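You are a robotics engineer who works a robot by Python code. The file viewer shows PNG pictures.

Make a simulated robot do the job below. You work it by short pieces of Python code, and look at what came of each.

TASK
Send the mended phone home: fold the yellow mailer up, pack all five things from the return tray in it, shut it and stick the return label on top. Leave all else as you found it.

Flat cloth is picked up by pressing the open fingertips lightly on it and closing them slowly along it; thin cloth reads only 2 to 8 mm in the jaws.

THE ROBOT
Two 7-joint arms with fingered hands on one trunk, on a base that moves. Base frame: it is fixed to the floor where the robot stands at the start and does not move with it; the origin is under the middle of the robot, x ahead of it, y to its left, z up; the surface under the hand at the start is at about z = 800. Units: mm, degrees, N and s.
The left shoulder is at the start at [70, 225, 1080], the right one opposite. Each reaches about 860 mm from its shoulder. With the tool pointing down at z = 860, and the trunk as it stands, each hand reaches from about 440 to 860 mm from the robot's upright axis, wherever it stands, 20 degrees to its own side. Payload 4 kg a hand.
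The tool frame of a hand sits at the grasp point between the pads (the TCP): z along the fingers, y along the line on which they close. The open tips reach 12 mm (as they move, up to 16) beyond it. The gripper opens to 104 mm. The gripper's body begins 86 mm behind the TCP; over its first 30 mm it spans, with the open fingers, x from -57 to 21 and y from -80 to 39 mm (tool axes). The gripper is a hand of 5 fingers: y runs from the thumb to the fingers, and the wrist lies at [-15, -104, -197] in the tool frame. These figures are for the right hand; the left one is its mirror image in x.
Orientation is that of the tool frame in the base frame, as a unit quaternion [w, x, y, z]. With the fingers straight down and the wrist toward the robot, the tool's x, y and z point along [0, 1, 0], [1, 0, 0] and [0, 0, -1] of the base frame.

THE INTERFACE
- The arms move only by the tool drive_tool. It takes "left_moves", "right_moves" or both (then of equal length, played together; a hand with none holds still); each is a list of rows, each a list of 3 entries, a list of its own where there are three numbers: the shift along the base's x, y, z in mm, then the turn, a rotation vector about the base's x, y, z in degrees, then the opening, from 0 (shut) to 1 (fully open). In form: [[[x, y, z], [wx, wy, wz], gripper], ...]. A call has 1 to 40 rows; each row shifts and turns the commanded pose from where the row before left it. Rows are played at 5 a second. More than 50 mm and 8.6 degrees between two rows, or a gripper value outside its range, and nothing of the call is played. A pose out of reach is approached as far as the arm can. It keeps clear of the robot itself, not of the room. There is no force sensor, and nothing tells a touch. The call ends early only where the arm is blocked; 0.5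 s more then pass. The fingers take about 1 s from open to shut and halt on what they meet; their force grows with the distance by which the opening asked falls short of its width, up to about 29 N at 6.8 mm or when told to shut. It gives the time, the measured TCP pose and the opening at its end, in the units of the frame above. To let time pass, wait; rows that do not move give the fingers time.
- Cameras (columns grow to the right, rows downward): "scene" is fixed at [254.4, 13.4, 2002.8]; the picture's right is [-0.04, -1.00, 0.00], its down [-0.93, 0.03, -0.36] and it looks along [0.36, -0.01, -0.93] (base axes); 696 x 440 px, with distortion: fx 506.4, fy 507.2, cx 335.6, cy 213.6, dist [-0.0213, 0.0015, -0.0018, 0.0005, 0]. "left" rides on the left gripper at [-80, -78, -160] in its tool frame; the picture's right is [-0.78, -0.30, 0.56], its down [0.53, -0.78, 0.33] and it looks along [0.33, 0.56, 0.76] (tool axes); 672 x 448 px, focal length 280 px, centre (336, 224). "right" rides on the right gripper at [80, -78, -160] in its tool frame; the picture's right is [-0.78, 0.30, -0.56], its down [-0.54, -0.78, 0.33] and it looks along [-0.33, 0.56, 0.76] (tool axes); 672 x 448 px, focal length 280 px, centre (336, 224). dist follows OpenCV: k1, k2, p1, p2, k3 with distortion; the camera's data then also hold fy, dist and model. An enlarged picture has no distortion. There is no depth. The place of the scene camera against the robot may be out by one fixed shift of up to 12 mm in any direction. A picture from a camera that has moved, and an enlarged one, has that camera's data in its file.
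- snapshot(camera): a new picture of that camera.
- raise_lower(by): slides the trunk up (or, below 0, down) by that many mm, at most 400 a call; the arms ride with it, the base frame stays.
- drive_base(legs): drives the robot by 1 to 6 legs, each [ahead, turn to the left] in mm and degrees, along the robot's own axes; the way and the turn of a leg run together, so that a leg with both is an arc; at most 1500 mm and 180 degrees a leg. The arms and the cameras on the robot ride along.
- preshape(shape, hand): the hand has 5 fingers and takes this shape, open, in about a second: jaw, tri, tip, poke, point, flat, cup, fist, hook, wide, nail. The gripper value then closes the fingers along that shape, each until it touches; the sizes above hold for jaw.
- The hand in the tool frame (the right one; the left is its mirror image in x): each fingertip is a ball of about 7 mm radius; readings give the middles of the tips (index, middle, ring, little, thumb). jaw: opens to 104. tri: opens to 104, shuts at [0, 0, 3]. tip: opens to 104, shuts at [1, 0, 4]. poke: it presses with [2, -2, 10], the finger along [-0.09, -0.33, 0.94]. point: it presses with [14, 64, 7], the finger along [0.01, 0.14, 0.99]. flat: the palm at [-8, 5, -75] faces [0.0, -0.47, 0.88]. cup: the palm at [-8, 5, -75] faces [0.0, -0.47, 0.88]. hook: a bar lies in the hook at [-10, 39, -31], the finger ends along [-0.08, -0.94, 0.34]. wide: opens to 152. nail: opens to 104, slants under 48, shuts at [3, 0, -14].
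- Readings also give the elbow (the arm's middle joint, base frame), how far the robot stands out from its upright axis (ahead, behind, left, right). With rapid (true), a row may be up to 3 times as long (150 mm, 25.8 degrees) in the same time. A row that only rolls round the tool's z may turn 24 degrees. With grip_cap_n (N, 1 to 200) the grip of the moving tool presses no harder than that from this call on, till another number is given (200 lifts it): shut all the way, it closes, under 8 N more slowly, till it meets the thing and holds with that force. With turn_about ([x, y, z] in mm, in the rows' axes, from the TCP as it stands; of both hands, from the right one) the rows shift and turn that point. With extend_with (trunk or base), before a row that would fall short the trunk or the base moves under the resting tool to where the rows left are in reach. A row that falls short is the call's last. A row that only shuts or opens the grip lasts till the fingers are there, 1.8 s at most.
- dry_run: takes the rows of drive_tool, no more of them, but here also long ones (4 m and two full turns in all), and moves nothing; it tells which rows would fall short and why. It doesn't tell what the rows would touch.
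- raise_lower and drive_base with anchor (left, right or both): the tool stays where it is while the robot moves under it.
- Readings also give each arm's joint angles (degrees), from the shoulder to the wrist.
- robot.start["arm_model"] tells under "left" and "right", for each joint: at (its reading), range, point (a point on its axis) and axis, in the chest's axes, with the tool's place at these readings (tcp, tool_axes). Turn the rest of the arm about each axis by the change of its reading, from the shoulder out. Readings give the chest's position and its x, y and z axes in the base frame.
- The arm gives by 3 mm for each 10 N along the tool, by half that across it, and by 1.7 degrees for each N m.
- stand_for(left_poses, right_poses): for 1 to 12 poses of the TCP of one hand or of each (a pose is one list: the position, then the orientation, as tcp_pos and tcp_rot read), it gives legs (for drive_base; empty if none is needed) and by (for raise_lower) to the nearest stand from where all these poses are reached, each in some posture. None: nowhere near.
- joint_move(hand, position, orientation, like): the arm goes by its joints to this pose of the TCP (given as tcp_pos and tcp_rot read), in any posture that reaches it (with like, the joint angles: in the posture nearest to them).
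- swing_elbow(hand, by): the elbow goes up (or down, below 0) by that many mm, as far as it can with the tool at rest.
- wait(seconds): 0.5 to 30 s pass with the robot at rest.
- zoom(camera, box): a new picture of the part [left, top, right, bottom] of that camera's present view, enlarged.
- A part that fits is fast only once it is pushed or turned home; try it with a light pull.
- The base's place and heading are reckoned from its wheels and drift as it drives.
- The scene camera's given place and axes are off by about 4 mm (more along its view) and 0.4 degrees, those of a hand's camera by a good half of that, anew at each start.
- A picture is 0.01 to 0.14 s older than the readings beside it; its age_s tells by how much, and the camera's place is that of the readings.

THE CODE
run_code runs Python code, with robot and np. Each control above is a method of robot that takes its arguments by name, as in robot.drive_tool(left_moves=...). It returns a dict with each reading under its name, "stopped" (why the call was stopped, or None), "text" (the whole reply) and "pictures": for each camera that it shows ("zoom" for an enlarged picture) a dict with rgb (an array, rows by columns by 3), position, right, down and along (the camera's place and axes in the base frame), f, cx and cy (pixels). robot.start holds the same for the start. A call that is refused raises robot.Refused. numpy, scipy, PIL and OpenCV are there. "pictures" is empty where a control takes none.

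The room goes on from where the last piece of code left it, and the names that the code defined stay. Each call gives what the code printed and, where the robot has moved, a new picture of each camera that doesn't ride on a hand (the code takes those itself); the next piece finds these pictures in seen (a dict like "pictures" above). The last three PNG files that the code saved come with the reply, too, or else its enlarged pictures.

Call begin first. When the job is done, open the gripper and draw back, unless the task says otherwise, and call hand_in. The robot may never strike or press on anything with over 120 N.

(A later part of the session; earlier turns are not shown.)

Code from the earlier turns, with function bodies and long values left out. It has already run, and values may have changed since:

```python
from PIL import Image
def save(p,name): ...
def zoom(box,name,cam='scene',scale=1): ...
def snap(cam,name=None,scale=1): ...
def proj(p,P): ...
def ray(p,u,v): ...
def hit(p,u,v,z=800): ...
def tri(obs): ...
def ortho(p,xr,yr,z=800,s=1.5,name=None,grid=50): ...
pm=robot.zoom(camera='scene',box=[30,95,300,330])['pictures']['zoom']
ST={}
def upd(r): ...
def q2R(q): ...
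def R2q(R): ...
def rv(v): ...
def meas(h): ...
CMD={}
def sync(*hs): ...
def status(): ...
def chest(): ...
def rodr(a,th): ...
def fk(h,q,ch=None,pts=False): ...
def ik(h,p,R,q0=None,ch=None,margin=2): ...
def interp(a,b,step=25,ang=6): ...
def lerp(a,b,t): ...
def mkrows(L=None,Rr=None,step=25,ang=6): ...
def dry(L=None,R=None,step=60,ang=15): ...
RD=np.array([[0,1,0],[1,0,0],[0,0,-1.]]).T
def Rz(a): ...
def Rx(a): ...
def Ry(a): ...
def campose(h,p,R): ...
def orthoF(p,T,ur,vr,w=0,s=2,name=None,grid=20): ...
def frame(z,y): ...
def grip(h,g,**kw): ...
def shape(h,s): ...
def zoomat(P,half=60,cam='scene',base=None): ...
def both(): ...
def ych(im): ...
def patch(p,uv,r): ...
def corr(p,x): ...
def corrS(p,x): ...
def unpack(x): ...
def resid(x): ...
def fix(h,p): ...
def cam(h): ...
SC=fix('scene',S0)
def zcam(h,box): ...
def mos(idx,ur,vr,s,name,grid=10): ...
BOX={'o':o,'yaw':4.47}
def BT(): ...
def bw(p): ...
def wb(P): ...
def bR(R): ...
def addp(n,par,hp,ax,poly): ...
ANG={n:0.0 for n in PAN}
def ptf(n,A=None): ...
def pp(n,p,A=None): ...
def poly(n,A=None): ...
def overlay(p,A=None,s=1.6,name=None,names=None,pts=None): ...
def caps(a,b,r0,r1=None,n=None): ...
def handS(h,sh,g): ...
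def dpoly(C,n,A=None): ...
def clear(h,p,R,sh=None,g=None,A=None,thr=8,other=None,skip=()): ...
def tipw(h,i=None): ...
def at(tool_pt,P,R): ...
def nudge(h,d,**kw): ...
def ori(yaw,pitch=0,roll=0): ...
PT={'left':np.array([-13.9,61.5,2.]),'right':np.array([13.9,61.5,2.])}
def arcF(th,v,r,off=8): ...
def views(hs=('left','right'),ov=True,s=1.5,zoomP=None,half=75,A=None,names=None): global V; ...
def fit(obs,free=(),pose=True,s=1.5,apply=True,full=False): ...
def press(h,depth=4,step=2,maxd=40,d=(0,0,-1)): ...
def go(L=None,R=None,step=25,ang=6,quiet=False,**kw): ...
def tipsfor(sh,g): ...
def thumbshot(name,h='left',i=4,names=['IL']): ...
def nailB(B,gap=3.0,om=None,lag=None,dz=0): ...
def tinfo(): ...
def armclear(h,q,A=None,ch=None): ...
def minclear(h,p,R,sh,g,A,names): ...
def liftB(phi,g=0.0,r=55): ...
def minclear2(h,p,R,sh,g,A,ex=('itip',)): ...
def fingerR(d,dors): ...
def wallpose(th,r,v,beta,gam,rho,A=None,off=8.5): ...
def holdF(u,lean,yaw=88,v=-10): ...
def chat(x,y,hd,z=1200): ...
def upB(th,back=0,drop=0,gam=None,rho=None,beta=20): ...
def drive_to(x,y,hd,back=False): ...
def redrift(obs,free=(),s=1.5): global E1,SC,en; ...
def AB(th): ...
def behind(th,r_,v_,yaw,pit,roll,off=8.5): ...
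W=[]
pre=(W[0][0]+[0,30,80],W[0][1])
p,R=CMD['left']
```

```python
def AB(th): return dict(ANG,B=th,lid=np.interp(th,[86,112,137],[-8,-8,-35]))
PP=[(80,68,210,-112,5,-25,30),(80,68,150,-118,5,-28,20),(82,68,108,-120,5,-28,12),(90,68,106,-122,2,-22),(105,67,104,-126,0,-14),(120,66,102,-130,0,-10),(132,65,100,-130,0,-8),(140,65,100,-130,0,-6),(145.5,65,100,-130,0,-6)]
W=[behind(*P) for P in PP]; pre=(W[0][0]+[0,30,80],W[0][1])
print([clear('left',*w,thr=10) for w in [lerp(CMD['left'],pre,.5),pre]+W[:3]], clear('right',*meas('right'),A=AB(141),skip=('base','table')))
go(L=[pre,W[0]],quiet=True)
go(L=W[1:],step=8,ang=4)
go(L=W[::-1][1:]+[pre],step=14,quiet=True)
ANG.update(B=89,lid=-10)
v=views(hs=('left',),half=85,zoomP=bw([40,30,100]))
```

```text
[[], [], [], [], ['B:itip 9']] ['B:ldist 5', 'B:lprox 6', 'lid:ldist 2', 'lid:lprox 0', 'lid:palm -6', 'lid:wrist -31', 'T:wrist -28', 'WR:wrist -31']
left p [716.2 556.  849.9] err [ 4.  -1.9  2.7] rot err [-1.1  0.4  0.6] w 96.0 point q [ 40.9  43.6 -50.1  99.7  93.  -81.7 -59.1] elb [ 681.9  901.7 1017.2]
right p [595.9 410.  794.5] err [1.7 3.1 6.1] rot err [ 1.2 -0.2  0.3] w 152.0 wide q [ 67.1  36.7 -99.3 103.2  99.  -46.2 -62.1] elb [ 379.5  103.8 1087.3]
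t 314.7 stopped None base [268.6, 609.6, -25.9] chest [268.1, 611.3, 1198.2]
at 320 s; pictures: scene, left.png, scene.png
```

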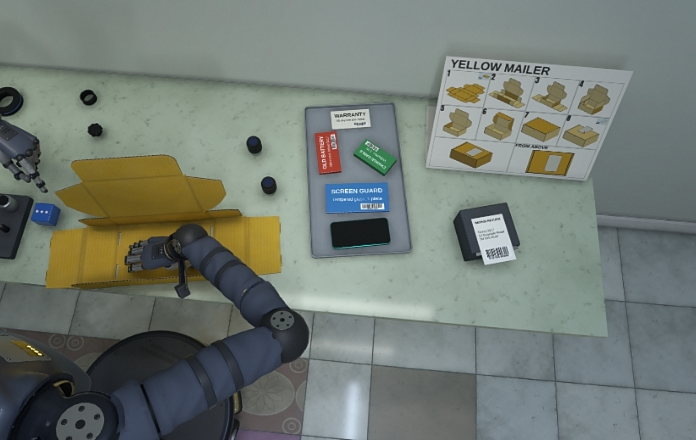

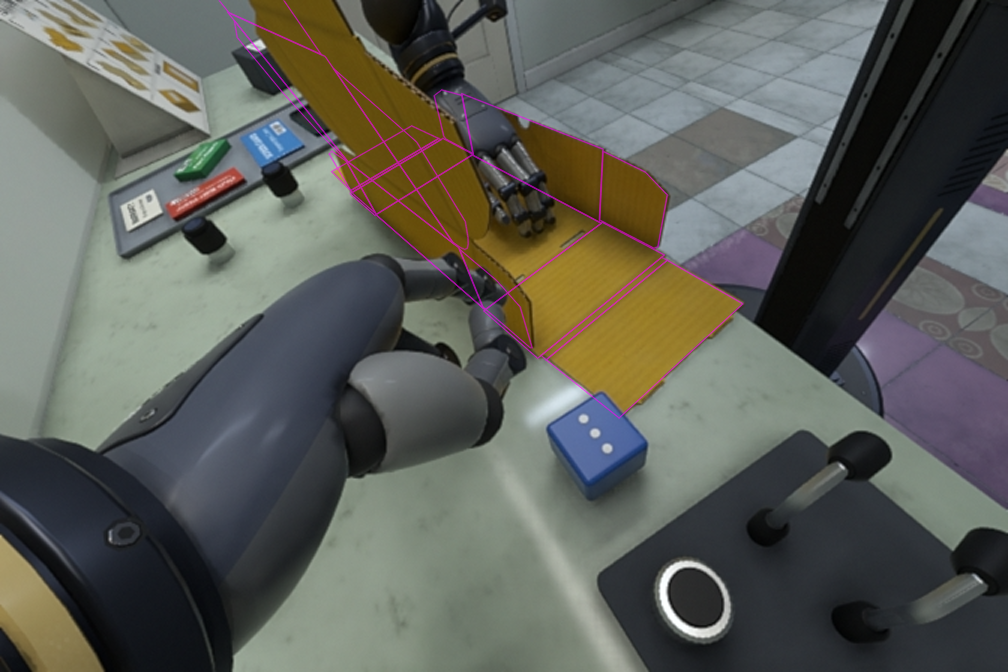

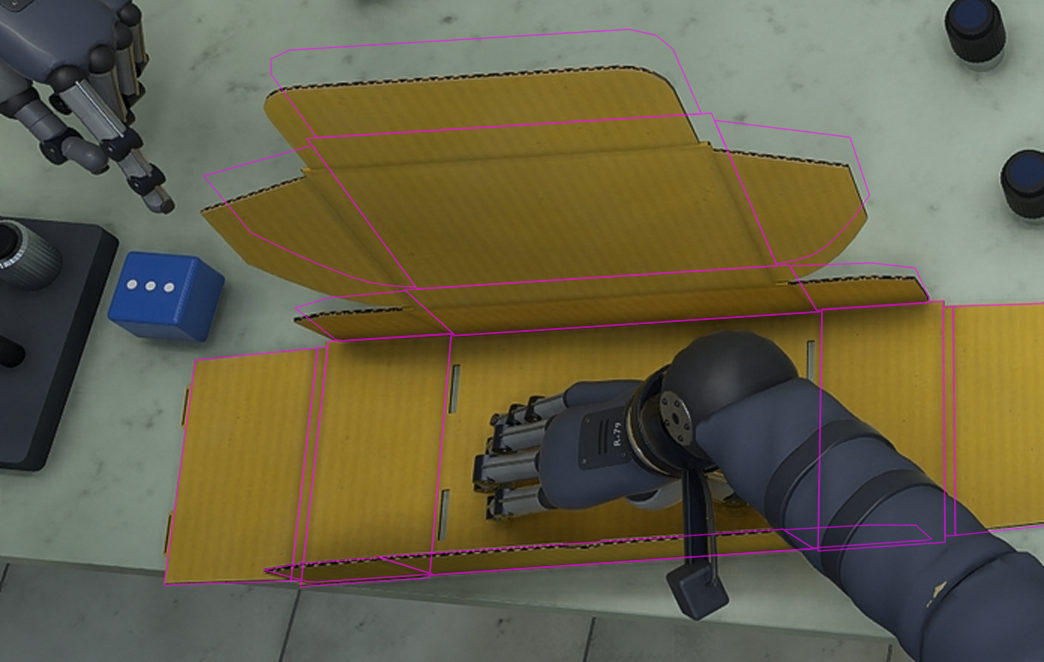

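```python
fit([('scene','WL',(283,180),(201,211)),('scene','WR',(283,-180),(849,165)),('scene','BR',(141,-192),(913,278)),('scene','BL',(141,192),(294,319)),('scene','FL',(-141,192),(263,571)),('left','BL',(141,192),(532,299))],['B','lid','F'],pose=False)
nudge('right',[0,0,130],quiet=True)
go(R=(bw([-50,-200,200]),ori(30)),L=[(bw([120,290,200]),ori(-75))],quiet=True)
upd(robot.raise_lower(by=160)); sync(); status()
drive_to(150,405,1,back=True)
status()
```

```text
box [634.4 418.1 802.8] 1.29 shift [0. 0. 0.] {'B': np.float64(96.8), 'lid': np.float64(-13.6), 'F': np.float64(83.5)} res [2.6, 1.7, 1.7, 0.9, 0.2, 3.1]
left p [ 747.   709.5 1159.2] err [0. 0. 0.] rot err [0. 0. 0.] w 96.0 point q [ 31.8  97.8 -36.  130.6 102.6 -46.6 -16.5] elb [ 568.2 1076.5 1396.6]
right p [ 589.6  217.9 1162. ] err [0. 0. 0.] rot err [0. 0. 0.] w 152.0 wide q [ 91.5  70.5 -91.7 119.8  96.4 -52.7  -9.9] elb [ 212.    44.4 1360.4]
t 327.3 stopped None base [268.6, 609.7, -25.9] chest [267.9, 609.1, 1358.6]
[[   0.   86.]
 [-237.    0.]
 [   0.  -59.]]
None [147.6, 399.7, 0.6]
left p [ 528.4  707.2 1159.6] err [0. 0. 0.] rot err [0. 0. 0.] w 96.0 point q [ 31.8  98.  -36.  130.8 102.2 -46.2 -16.4] elb [ 204.3  953.2 1394.6]
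right p [ 609.3  196.6 1162. ] err [0. 0. 0.] rot err [0. 0. 0.] w 152.0 wide q [ 91.4  70.5 -91.5 119.8  96.3 -52.8  -9.8] elb [ 352.3 -124.7 1362.4]
t 335.4 stopped None base [147.6, 399.7, 0.6] chest [146.2, 402.5, 1357.7]
at 335 s; pictures: scene
```

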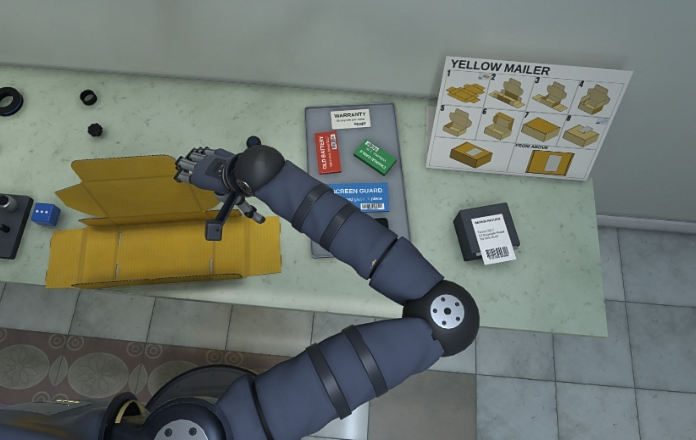

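```python
go(L=(bw([-40,230,270]),ori(-35)),R=(bw([-40,-210,270]),ori(35)),quiet=True)
upd(robot.raise_lower(by=-120)); sync(); status()
v=views(zoomP=False)
```

```text
left p [587.9 647.8 955.5] err [0. 0. 0.] rot err [0. 0. 0.] w 96.0 point q [ 29.4  69.3 -39.6 126.9  61.1 -58.1  15.9] elb [ 285.3  933.4 1136.9]
right p [600.4 207.8 952.2] err [0. 0. 0.] rot err [0. 0. 0.] w 152.0 wide q [ 80.8  68.9 -98.6 127.1  56.7 -45.4  33.9] elb [ 360.7 -120.9 1216.3]
t 339.6 stopped None base [147.6, 399.7, 0.7] chest [145.3, 402.0, 1241.8]
at 340 s; pictures: scene, left.png, right.png
```

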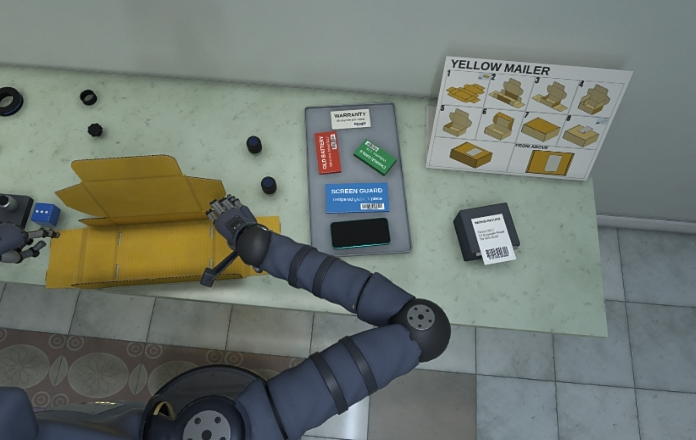

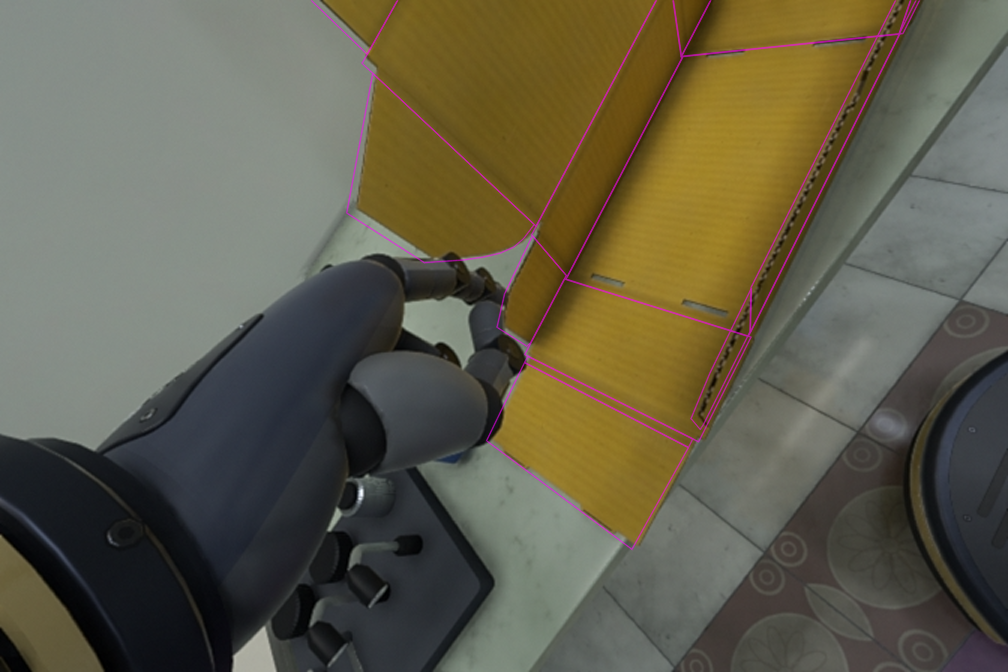

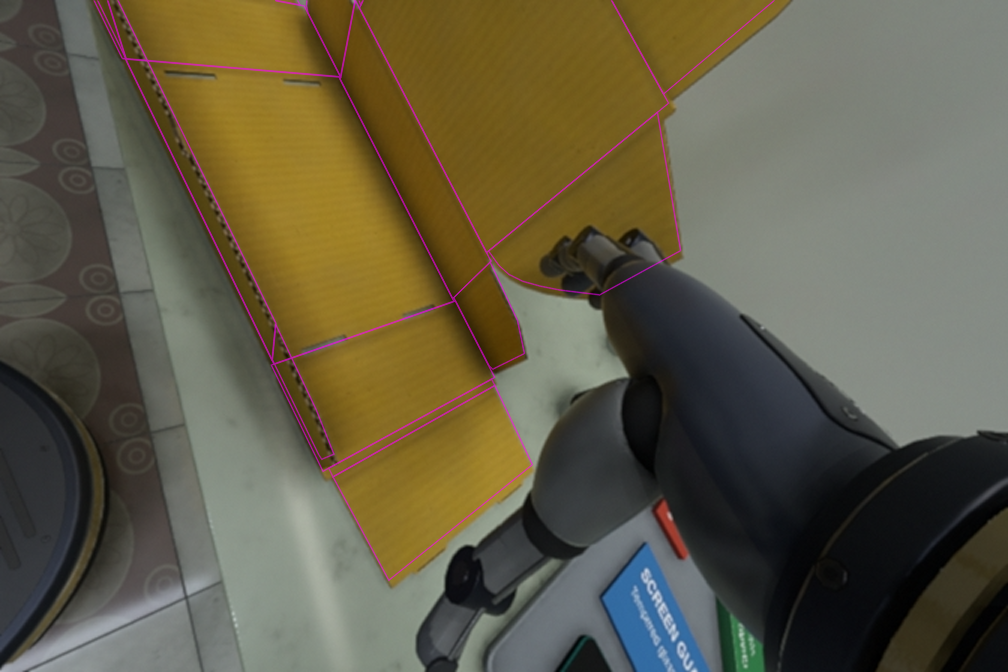

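```python
redrift([('left','IL',(-74,284),(636,546)),('left','base',(58.5,114),(592,277)),('left','base',(-58.5,114),(727,312)),('left','base',(-26,114),(683,301)),('left','base',(-58.5,-114),(864,39)),('right','base',(58.5,-114),(434,308)),('right','base',(-26,-114),(346,338)),('right','base',(58.5,114),(320,84)),('right','base',(-58.5,114),(166,73)),('right','IR',(-74,-284),(394,586)),('right','IR',(74,-284),(533,469)),('left','WL',(283,180),(356,208)),('right','WR',(283,-180),(683,259)),('right','BR',(141,-192),(526,358)),('left','FL',(-141,192),(699,418)),('right','FR',(-141,-192),(335,461))],['F','B','lid'])
for u,lean in((0,0),(4,0),(8,0),(8,4)):
    w=holdF(u,lean,yaw=86,v=-5); print(u,lean,np.round([minclear('right',*w,'wide',1,dict(ANG,F=132),['F','FR']),minclear('right',*w,'wide',1,ANG,['B','BR','lid','WR','T'])]))
W=[];q=None
for th,pit,yaw in[(68,10,-40),(85,10,-40),(105,10,-40),(120,10,-40),(131,10,-40)]:
    w=at(PT['left'],arcF(th,40,62),ori(yaw,pit)); W.append(w)
    q,e=ik('left',*w,q0=q); A=dict(ANG,F=max(th,84))
    print(th,w[0],q,round(e,1),clear('left',*w,A=A,other=holdF(4,0,86,-5)+('wide',1)))
```

```text
box [633.2 413.6 802.8] 1.52 shift [-1.3 -4.5  0.2] {'F': np.float64(82.7), 'B': np.float64(96.7), 'lid': np.float64(-11.4)} res [1.6, 2.3, 0.9, 0.6, 0.5, 2.4, 1.5, 0.3, 1.4, 1.8, 0.9, 0.9, 1.4, 0.1, 2.9, 1.1]
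0 0 [6. 9.]
4 0 [10.  5.]
8 0 [14.  1.]
8 4 [10.  6.]
68 [483.1 499.4 848.6] [  0.1  47.3 -46.7 135.6  10.7 -53.2  27.6] 0.0 ['F:lcurl 7']
85 [500.4 499.9 855.2] [  3.6  46.8 -46.4 134.4  14.3 -54.2  26.5] 0.0 ['F:idist 1', 'F:itip -0', 'F:lcurl 5', 'F:rcurl 5', 'FL:lcurl 7']
105 [522.1 500.4 856. ] [  7.3  45.9 -46.3 131.5  18.  -54.1  24.9] 0.0 ['F:idist 3', 'F:itip -0']
120 [537.8 500.8 851.8] [  9.5  45.1 -46.5 128.6  20.  -53.2  23.6] 0.0 ['F:idist 4', 'F:itip -0']
131 [548.4 501.1 846.1] [ 10.7  44.4 -46.8 126.3  21.1 -52.1  22.6] 0.0 ['F:idist 5', 'F:itip 0']
at 340 s; pictures: none, as the robot has not moved
```

```python
def hold(h,w,depth=5.0,up=110):
    k='L' if h=='left' else 'R'
    go(**{k:[(w[0]+[0,0,up],w[1]),(w[0]+[0,0,4],w[1])]},quiet=True); press(h,depth)
hold('right',holdF(3,0,86,-5))
W=[at(PT['left'],arcF(th,40,62),ori(-35,10)) for th in(66,85,105,118,127)]
go(L=[(W[0][0]+[0,40,60],ori(-35,0)),W[0]],quiet=True)
go(L=W[1:],step=8)
go(L=W[::-1][1:],step=14,quiet=True)
ANG['F']=88
v=views(hs=('right',),half=70,zoomP=bw([0,0,40]))
```

```text
pressed 5 err 5.9 tips z [812.3 811.2 813.9 835.1 810.7]
TEXT ['left hand out of reach, approached as far as the arm can: row 7 (row 7: joint 4 at its end (1 is at the shoulder); short by 12.0 mm and 0.0 degrees)']
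STOPPED None
left p [487.7 542.5 909.3] err [10.5 46.7 61.8] rot err [ 5.5  8.7 -0.3] w 96.0 point q [ 18.8  56.2 -49.3 143.7  29.4 -71.   36.7] elb [ 283.7  895.3 1058.4]
right p [639.2 410.  796.5] err [-0.1  1.5  6.3] rot err [ 0.7 -0.5 -0.2] w 151.9 wide q [ 66.5  25.4 -99.9  81.6  96.2 -35.5 -41.6] elb [ 500.9   59.  1114.8]
t 347.5 stopped None base [147.6, 399.7, 0.7] chest [146.6, 400.2, 1239.0]
Traceback (most recent call last):
  File "code69", line 7, in <module>
    go(L=[(W[0][0]+[0,40,60],ori(-35,0)),W[0]],quiet=True)
    ~~^^^^^^^^^^^^^^^^^^^^^^^^^^^^^^^^^^^^^^^^^^^^^^^^^^^^
  File "code27", line 12, in go
    print('STOPPED',r['stopped']); status(); sync(*rows.keys()); raise RuntimeError('stopped')
                                                                 ^^^^^^^^^^^^^^^^^^^^^^^^^^^^^
RuntimeError: stopped
at 347 s; pictures: scene
```

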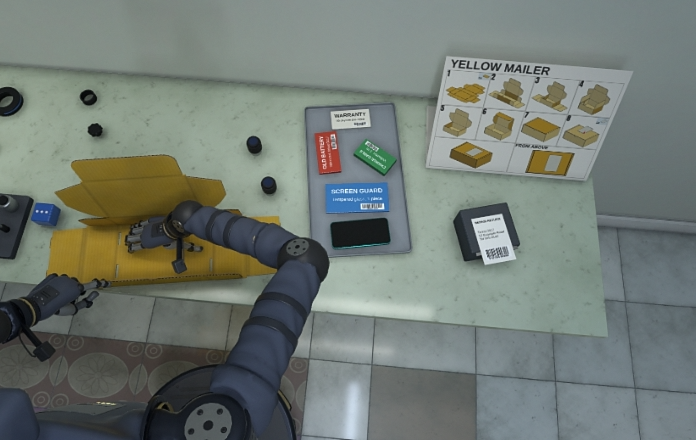

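```python
mid=(np.array([478,525,885.]),ori(-35,0))
print([clear('left',*lerp(CMD['left'],mid,t)) for t in(0,.5,1)],[clear('left',*lerp(mid,W[0],t)) for t in(.5,1)])
go(L=[mid,W[0]],step=12,quiet=True)
go(L=W[1:],step=8)
go(L=W[::-1][1:],step=14,quiet=True)
ANG['F']=88
v=views(hs=('right',),half=70,zoomP=bw([0,0,40]))
```

```text
[[], [], []] [[], []]
left p [539.8 498.1 848.6] err [-0.8  0.7  0.2] rot err [ 0.2 -0.1 -0.1] w 96.0 point q [ 15.3  46.7 -55.1 129.3  12.  -55.2  37. ] elb [ 286.6  858.4 1013.2]
right p [639.3 409.9 794.8] err [0.  1.4 4.6] rot err [ 0.9 -0.4 -0.3] w 152.1 wide q [ 66.4  25.4 -99.9  81.5  96.1 -35.4 -41.4] elb [ 502.3   59.7 1113.8]
t 351.7 stopped None base [147.5, 399.7, 0.7] chest [146.2, 400.2, 1239.1]
at 354 s; pictures: scene, right.png, scene.png
```

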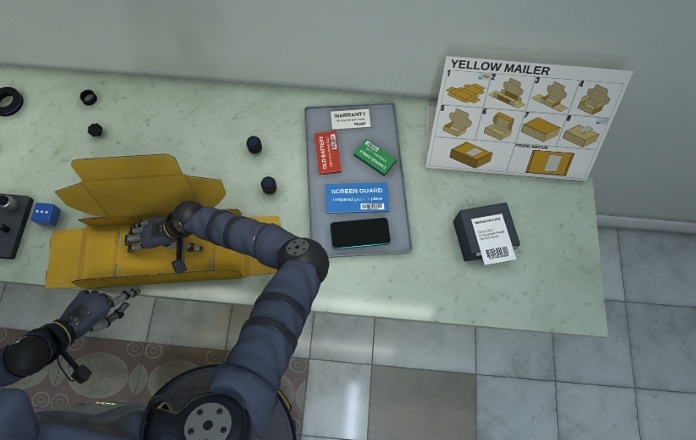

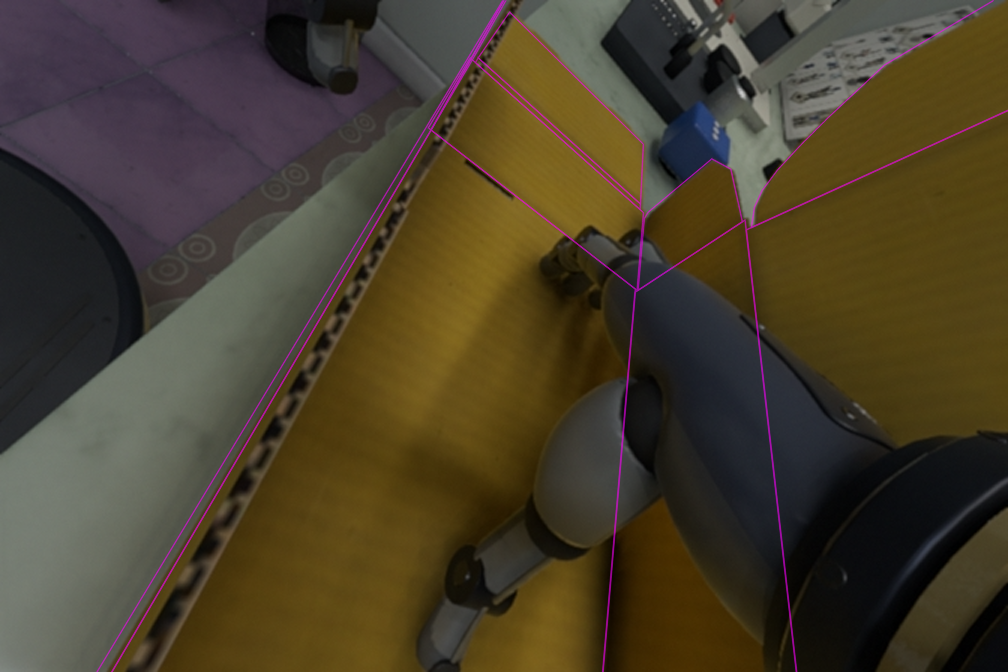

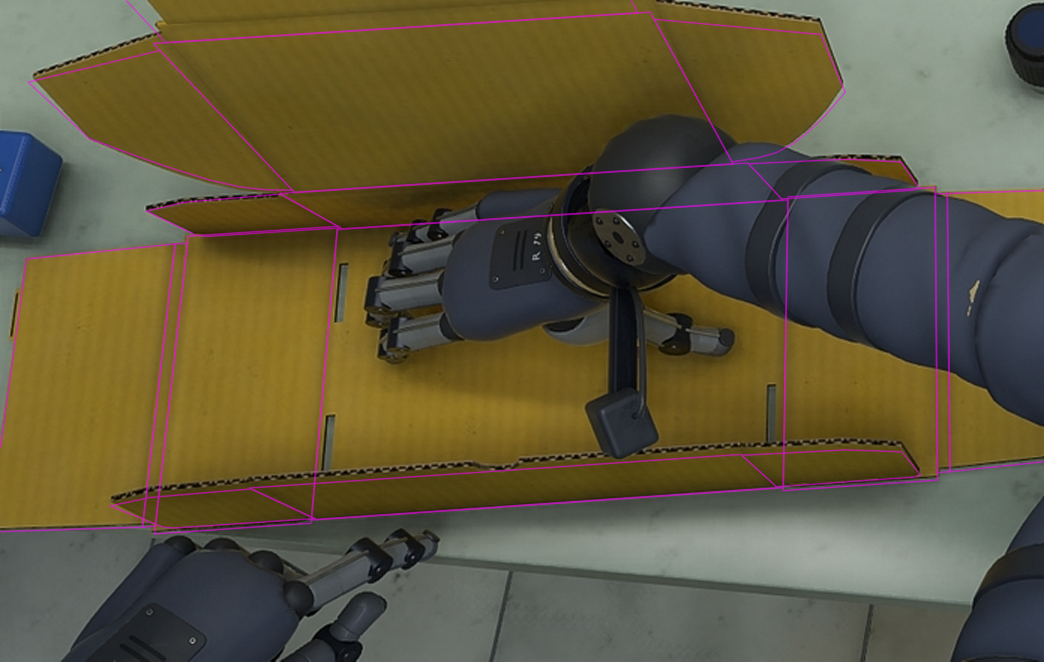

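```python
ANG['F']=91.5
def earpose(h,fb,al,yaw,pit=5,roll=0,rho=57,ht=48,off=8.5):
    s=1 if h=='left' else -1; n=fb+('L' if s>0 else 'R'); t=-1 if fb=='F' else 1
    A=dict(ANG); A[n]=al; A[fb]=min(A[fb],92)
    c=pp(n,[t*(79.3+ht),s*(117.5+rho),-off],A)
    return at(PT[h],c,ori(s*yaw,pit,s*roll)),A
def chk(h,L,other=None,thr=7,sh=None,g=None):
    q=ST[h+'_joint angles']
    for w,A in L:
        q,e=ik(h,*w[:2],q0=q); print(np.round(w[0]),q.round(),'e',round(e),clear(h,*w[:2],sh=sh,g=(w[2] if len(w)>2 else g),A=A,other=other,thr=thr),'arm',round(armclear(h,q,A)[0]))
whL=holdF(-5,0,86,-42)
print(clear('right',*whL,A=dict(ANG,FL=137,BL=137),skip=('base','table','SR'),thr=12))
FE=[(-14,-35),(10,-40),(35,-50),(60,-65),(85,-85),(110,-100),(125,-108),(137,-112)]
chk('left',[earpose('left','F',a,y) for a,y in FE],other=whL)
BE=[(-14,-120,5,-10),(10,-120,5,-10),(35,-115,5,-5),(60,-105,5,0),(85,-95,5,0),(110,-80,5,0),(125,-72,5,0),(137,-65,5,0)]
chk('left',[earpose('left','B',*x) for x in BE],other=whL)
```

```text
[]
[485. 627. 848.] [  6.  77. -52. 135.  17. -35.  45.] e 0 ['FL:idist 2', 'FL:itip 0'] arm 196
[513. 636. 847.] [ 15.  77. -55. 129.  33. -30.  29.] e 0 ['FL:idist 2', 'FL:itip 0'] arm 200
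[546. 636. 847.] [ 25.  73. -59. 121.  61. -30.  -3.] e 0 ['FL:idist 2', 'FL:itip 0'] arm 198
[581. 627. 846.] [ 31.  65. -56. 109.  86. -40. -38.] e 0 ['FL:idist 2', 'FL:itip 1'] arm 177
[614. 606. 846.] [ 39.  53. -56.  95.  98. -59. -63.] e 0 ['FL:idist 2', 'FL:itip 0'] arm 116
[632. 578. 846.] [ 45.  44. -58.  85. 100. -70. -75.] e 0 ['FL:idist 2', 'FL:itip 0'] arm 64
[635. 560. 846.] [ 48.  39. -60.  80. 101. -76. -81.] e 0 ['FL:idist 2', 'FL:itip 0'] arm 36
[633. 547. 846.] [ 49.  37. -61.  79. 100. -78. -83.] e 0 ['FL:idist 2', 'FL:itip 0', 'WL:wrist -1'] arm 20
[770. 634. 846.] [  72.   10.  -86.    7.  117.  -96. -122.] e 37 ['BL:idist 2', 'BL:itip 0'] arm 77
[746. 638. 845.] [  72.   11.  -87.    7.  118.  -99. -122.] e 22 ['BL:idist 3', 'BL:itip 0'] arm 77
[718. 635. 845.] [  69.   24.  -84.   31.  121.  -91. -112.] e 0 ['BL:idist 3', 'BL:itip 0'] arm 98
[689. 624. 846.] [ 65.  40. -82.  62. 121. -72. -96.] e 0 ['BL:idist 3', 'BL:itip 0', 'WL:palm 0', 'WL:rcurl 5'] arm 97
[669. 605. 845.] [ 63.  46. -83.  76. 119. -60. -82.] e 0 ['BL:idist 2', 'BL:itip 0', 'WL:lcurl -1', 'WL:palm -4'] arm 88
[653. 583. 845.] [ 62.  52. -87.  89. 110. -43. -61.] e 0 ['BL:idist 2', 'BL:itip 1', 'WL:lcurl 3', 'WL:palm 5'] arm 91
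[649. 569. 846.] [ 63.  53. -90.  95. 101. -36. -45.] e 0 ['BL:idist 2', 'BL:itip 0', 'WL:lcurl 2'] arm 92
[649. 557. 846.] [ 63.  53. -91.  99.  89. -31. -27.] e 0 ['BL:idist 2', 'BL:itip 1', 'WL:lcurl 0'] arm 95
at 354 s; pictures: none, as the robot has not moved
```

```python
FE=[(-14,-35),(10,-40),(35,-50),(60,-65),(85,-80),(110,-92),(125,-98),(137,-100)]
chk('left',[earpose('left','F',a,y) for a,y in FE[-3:]],other=whL)
BE=[(-14,-102,20,0,62),(10,-100,20,0,62),(35,-95,20,0,62),(60,-85,20,0,60),(85,-72,20,0,58),(110,-60,15,0),(125,-52,12,0),(137,-45,10,0)]
chk('left',[earpose('left','B',*x) for x in BE],other=whL)
print(); whR=holdF(-5,0,-86,42)
chk('right',[earpose('right','B',*x) for x in BE],other=whR+('wide',1))
```

```text
[623. 580. 846.] [ 34.  43. -44.  91.  91. -72. -66.] e 0 ['FL:idist 2', 'FL:itip 0'] arm 81
[625. 564. 846.] [ 37.  40. -46.  88.  91. -75. -70.] e 0 ['FL:idist 2', 'FL:itip 0'] arm 59
[621. 553. 846.] [ 37.  39. -47.  88.  91. -76. -70.] e 0 ['FL:idist 2', 'FL:itip 0'] arm 49
[754. 647. 832.] [ 65.  18. -75.   7. -49.  93.  58.] e 15 ['BL:idist 1', 'BL:itip 0', 'die:tmeta 6'] arm 135
[726. 651. 832.] [ 62.  26. -74.  20. -48.  90.  63.] e 0 ['BL:idist 2', 'BL:itip 0'] arm 156
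[695. 645. 831.] [ 56.  40. -73.  50. -46.  75.  74.] e 0 ['BL:idist 3', 'BL:itip 1'] arm 161
[666. 629. 830.] [ 50.  51. -73.  71. -45.  57.  84.] e 0 ['BL:idist 4', 'BL:itip 0'] arm 153
[644. 605. 830.] [ 46.  58. -75.  88. -47.  36.  95.] e 0 ['BL:idist 4', 'BL:itip 1'] arm 141
[632. 578. 835.] [ 56.  60. -90. 102. -79.  17. 138.] e 0 ['BL:idist 3', 'BL:itip 1'] arm 126
[629. 562. 838.] [  95.   46. -143.  108.  -42.  -13.  127.] e 0 ['BL:idist 3', 'BL:itip 1'] arm 116
[629. 548. 840.] [  97.   42. -145.  111.  -20.  -22.  115.] e 0 ['BL:idist 3', 'BL:itip 1'] arm 110

[766. 187. 832.] [  66.   17.  -79.    7.  133.  -92. -122.] e 18 ['eye2:thumb -1', 'eye2:tmeta -3'] arm 135
[738. 181. 832.] [  65.   18.  -78.    7.  134.  -95. -122.] e 0 ['BR:idist 5', 'BR:itip 4'] arm 146
[707. 185. 831.] [  58.   38.  -77.   47.  136.  -76. -107.] e 0 ['BR:idist 1', 'BR:itip -1', 'table:ttip 7'] arm 161
[678. 200. 830.] [ 53.  49. -77.  69. 137. -57. -97.] e 0 ['BR:idist -2', 'BR:itip -5', 'BR:mdist 7', 'BR:mtip 4', 'table:ttip 6'] arm 152
[654. 223. 830.] [ 50.  56. -80.  87. 134. -35. -85.] e 0 ['BR:idist -4', 'BR:itip -7', 'BR:mdist 0', 'BR:mtip -2', 'BR:rtip 5', 'IR:ttip 4', 'WR:ldist 7', 'WR:ltip 6', 'table:ttip 6'] arm 141
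[641. 249. 835.] [  74.   56. -114.  101.  130.   -8.  -63.] e 0 ['B:rdist 6', 'B:rtip 4', 'BR:idist -7', 'BR:itip -3', 'BR:mdist -8', 'BR:mtip -6', 'BR:rdist -3', 'BR:rtip -7', 'WR:ldist -1', 'WR:ltip -2'] arm 126
[637. 266. 838.] [  92.   46. -138.  106.  147.   11.  -63.] e 0 ['B:ldist 6', 'B:ltip 1', 'B:rdist 2', 'B:rtip 0', 'lid:rdist 4', 'lid:rtip 7', 'BR:idist -4', 'BR:itip -0', 'BR:ltip 2', 'BR:mdist -6', 'BR:mtip -1', 'BR:rdist -7', 'BR:rtip -3', 'WR:ldist -3', 'WR:ltip -6', 'WR:rdist 5'] arm 116
[636. 279. 840.] [  97.   39. -145.  110.  159.   21.  -63.] e 0 ['B:ldist 2', 'B:ltip -2', 'B:mtip 6', 'B:rdist -2', 'B:rtip -5', 'lid:ldist 5', 'lid:ltip 2', 'lid:rdist -0', 'lid:rtip 5', 'FR:thumb 6', 'BR:idist -4', 'BR:itip 1', 'BR:ldist 3', 'BR:ltip -1', 'BR:mdist -3', 'BR:mtip 2', 'BR:rdist -6', 'BR:rtip 2', 'WR:ldist -6', 'WR:ltip -7', 'WR:rdist 2'] arm 110
at 354 s; pictures: none, as the robot has not moved
```

```python
nudge('right',[0,0,16],step=8,quiet=True); go(R=(whL[0]+[0,0,5],whL[1]),step=15,quiet=True); press('right',5)
FE=[(-14,-35),(10,-40),(35,-50),(60,-65),(85,-80),(110,-92),(122,-97),(133,-100)]
W=[earpose('left','F',a,y)[0] for a,y in FE]
go(L=[(np.array([470,560,848.]),ori(-35,5)),W[0]],quiet=True)
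go(L=W[1:],step=8,ang=5)
ANG['FL']=131
overlay(cam('right'),s=1.4,name='a.png')
go(L=[W[6],W[5],W[4],earpose('left','F',65,-70)[0]],step=12,quiet=True)
ANG['FL']=86
v=views(hs=('right',),half=70,zoomP=bw([0,40,40]))
```

```text
pressed 7 err 6.1 tips z [809.9 808.7 811.7 833.  808.2]
left p [623.4 557.3 846.1] err [ 0.3  1.  -0.1] rot err [-0.1 -0.2  0.3] w 96.0 point q [ 47.5  44.1 -63.4  87.7 100.8 -66.  -71.9] elb [ 399.7  847.1 1076.8]
right p [635.6 372.2 795.3] err [3.3 0.9 8.1] rot err [ 1.  -0.6 -0.8] w 152.1 wide q [ 66.1  31.4 -99.9  85.4  97.2 -34.7 -44.2] elb [ 488.4   24.3 1119. ]
t 367.0 stopped None base [147.6, 399.7, 0.7] chest [145.5, 401.8, 1239.4]
at 369 s; pictures: scene, a.png, right.png, scene.png
```

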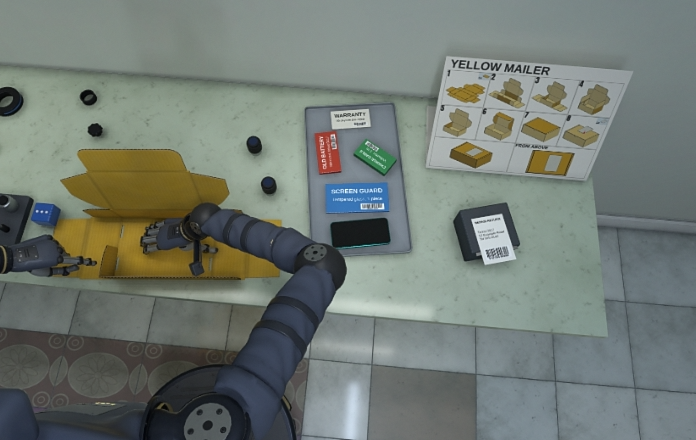

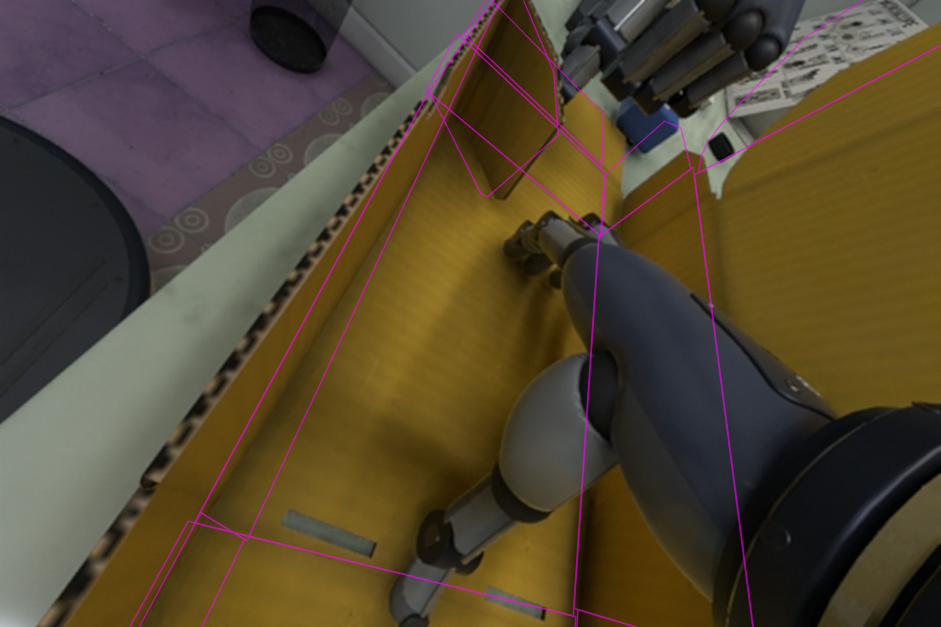

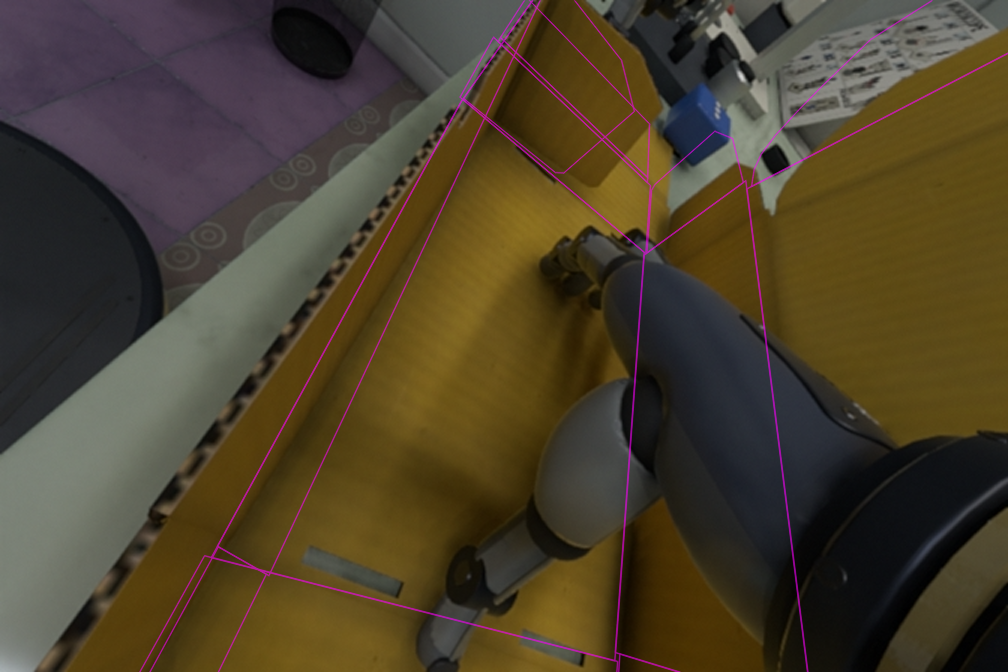

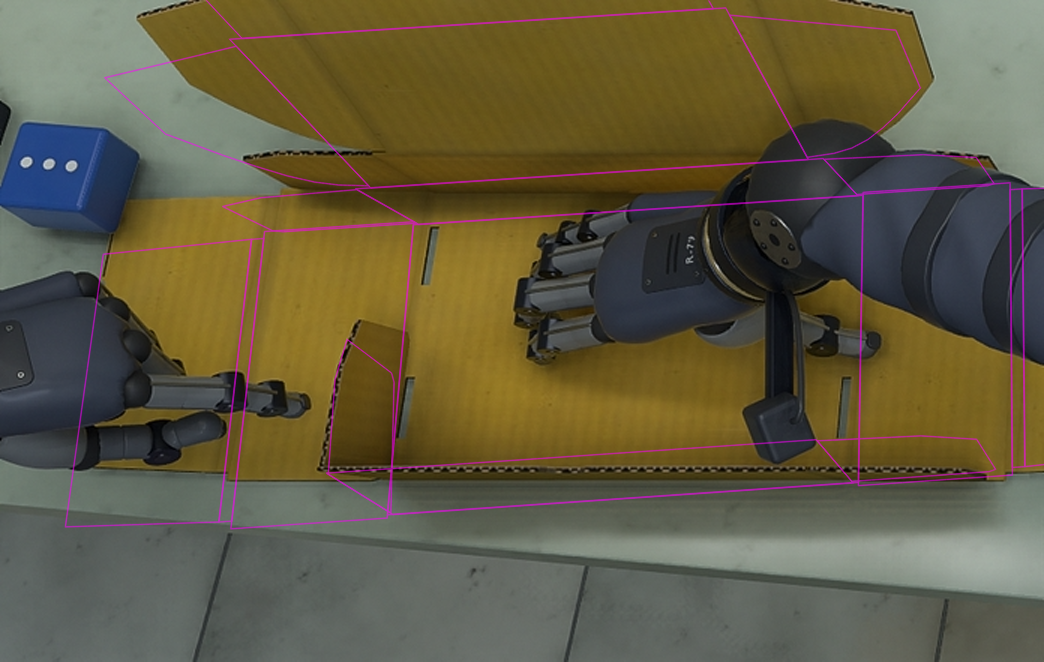

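```python
fit([('scene','base',(58.5,114),(435,228)),('scene','base',(26,114),(426,284)),('scene','base',(-26,114),(411,378)),('scene','base',(-26,-114),(847,378)),('scene','base',(-58.5,-114),(841,437)),('scene','SL',(-81,199.5),(226,480)),('scene','SR',(-81,-199.5),(1004,480)),('scene','WL',(283,180),(137,17)),('scene','WR',(283,-180),(914,12)),('scene','BL',(141,192),(243,158)),('scene','F',(-158.5,117.5),(320,469)),('scene','F',((-158.5,0),(-158.5,10)),(700,470)),('scene','FL',(-141,192),(358,321)),('right','FL',(-141,192),(663,103)),('right','base',(-26,-114),(402,590))],['F','B','lid','FL'])
a=robot.zoom(camera='scene',box=[30,95,300,330])['pictures']['zoom']
Image.fromarray(np.hstack([pm['rgb'][150:300,50:220],a['rgb'][150:300,50:220]])).resize((1360,600),Image.LANCZOS).save('a.png')
```

```text
box [644.2 411.9 802.8] -2.39 shift [11.  -1.7 -3.9] {'F': np.float64(78.7), 'B': np.float64(95.2), 'lid': np.float64(-13.1), 'FL': np.float64(93.9)} res [1.1, 0.6, 0.6, 0.5, 0.7, 1.9, 0.2, 2.4, 1.3, 0.4, 0.9, 0.1, 0.4, 1.0, 2.2]
at 369 s; pictures: a.png
```

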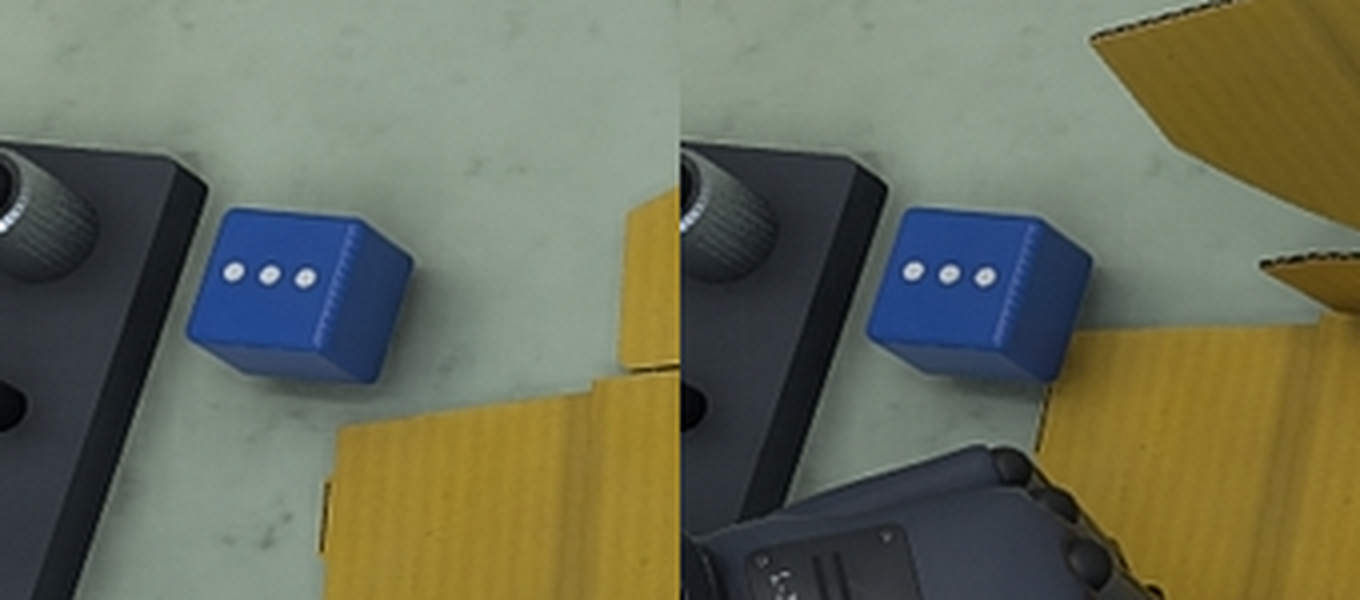

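```python
go(L=(CMD['left'][0]+[-10,30,110],ori(-60,0)),quiet=True)
nudge('right',[0,0,14],step=7,quiet=True)
def pullpose(o,yaw,v=-15,lean=10,w=13):
    R=Rz(yaw)@Ry(lean)@Rz(88)@RD
    return at([3,0,-14.6],np.array([o[0],o[1],802.8])+Rz(yaw)@[-79.3+7,v,w],R)
w1=pullpose(BOX['o']+[25,0,0],0); w2=pullpose(BOX['o']+[3,0,0],BOX['yaw']); w3=pullpose([606,412],3)
print(clear('right',*w1),clear('right',*w2))
go(R=[w1,w2],step=10,quiet=True); go(R=w3,step=4,ang=1)
BOX['o']=np.array([606,412,802.8]); BOX['yaw']=3
v=views(hs=('left',),half=80,zoomP=bw([0,0,40]))
```

```text
['base:itip 5', 'base:mdist 4', 'base:mtip -2', 'base:rdist 5', 'base:rtip -1', 'base:thumb 8', 'base:ttip 4', 'table:itip 7', 'table:mdist 6', 'table:mtip 0', 'table:rdist 7', 'table:rtip 1', 'table:ttip 6'] ['base:itip 5', 'base:mdist 4', 'base:mtip -2', 'base:rdist 5', 'base:rtip -1', 'base:thumb 8', 'base:ttip 4', 'F:idist 6', 'F:itip 4', 'F:thumb 2', 'F:tmeta 8', 'F:ttip 4', 'table:itip 7', 'table:mdist 6', 'table:mtip 0', 'table:rdist 7', 'table:rtip 1', 'table:ttip 6']
left p [580.5 655.7 958.4] err [0.9 1.5 2.2] rot err [0.1 0.  0.1] w 96.0 point q [ 46.4  73.4 -55.9 118.   92.  -54.4 -27.4] elb [ 298.7  938.8 1171.7]
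right p [533.4 394.9 801.6] err [-1.6  1.7  0.7] rot err [-0.3 -0.  -0.2] w 151.7 wide q [  66.7   31.8 -103.8   97.3   95.   -38.2  -32.5] elb [ 486.5   21.9 1117.4]
t 377.5 stopped None base [147.6, 399.7, 0.7] chest [146.5, 401.8, 1237.7]
at 378 s; pictures: scene, left.png, scene.png
```

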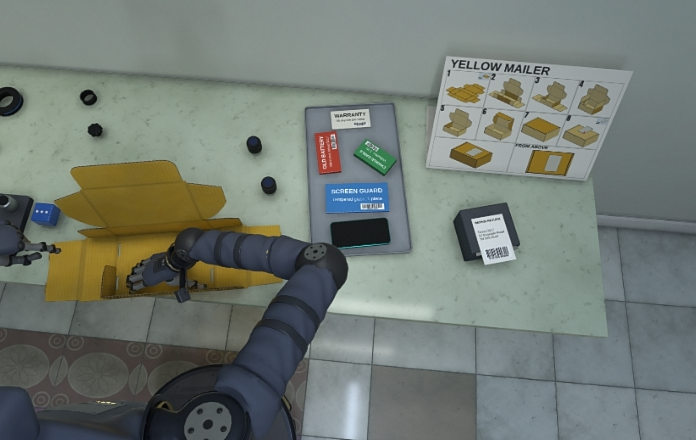

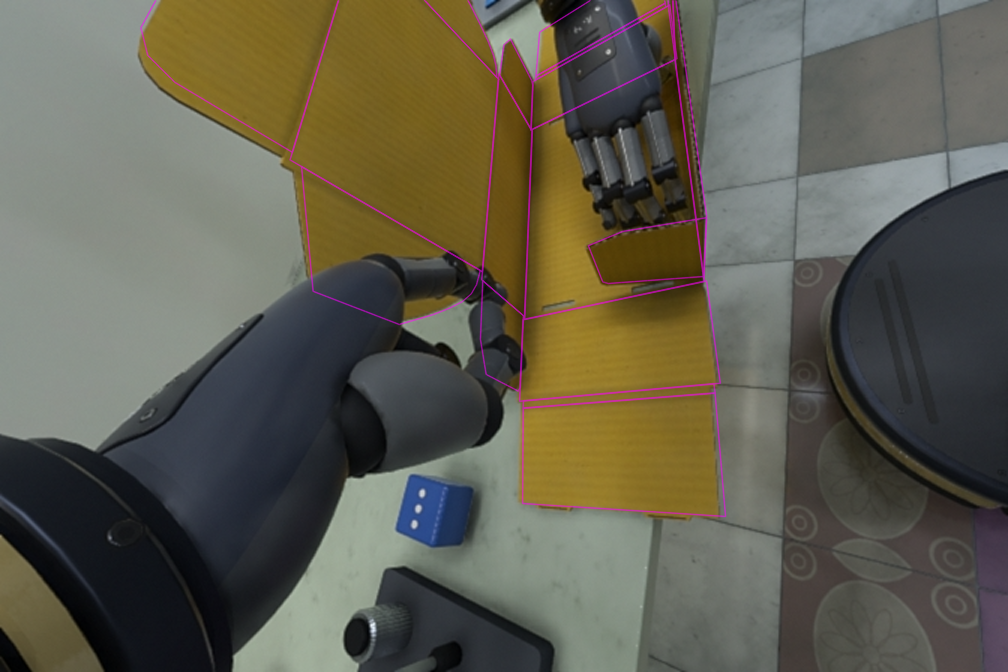

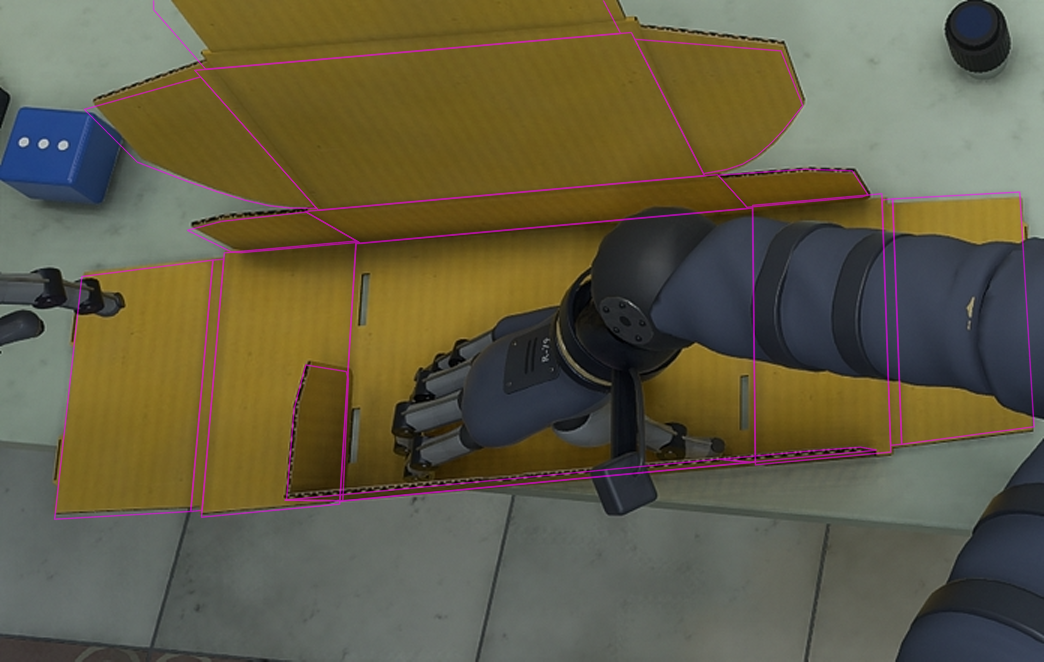

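```python
fit([('scene','base',(58.5,114),(366,274)),('scene','base',(26,114),(362,324)),('scene','base',(-26,-114),(744,376)),('scene','IL',(-74,284),(56,514)),('scene','IR',(74,-284),(1020,197)),('scene','WL',(283,180),(93,102)),('scene','WR',(283,-180),(784,43)),('scene','BL',(141,192),(191,224)),('scene','BR',(141,-192),(855,170)),('scene','F',(-158.5,117.5),(285,495)),('scene','FL',(-141,192),(306,363)),('left','FL',(-141,192),(587,246)),('left','IL',(-74,284),(718,516)),('left','base',(58.5,114),(542,309))],['F','B','lid','FL'])
a=V['scene']['rgb']
upd(robot.wait(seconds=30))
b=fix('scene',zoomat(bw([0,0,40]),80,base=SC))
overlay(b,s=1.5,name='a.png')
```

```text
box [606.  411.3 802.8] 2.45 shift [ 0.  -0.7 -0.5] {'F': np.float64(79.0), 'B': np.float64(93.8), 'lid': np.float64(-12.7), 'FL': np.float64(93.5)} res [0.8, 0.4, 0.1, 0.6, 1.5, 2.8, 1.5, 0.4, 0.5, 0.9, 0.6, 0.7, 1.3, 1.2]
at 408 s; pictures: scene, a.png
```

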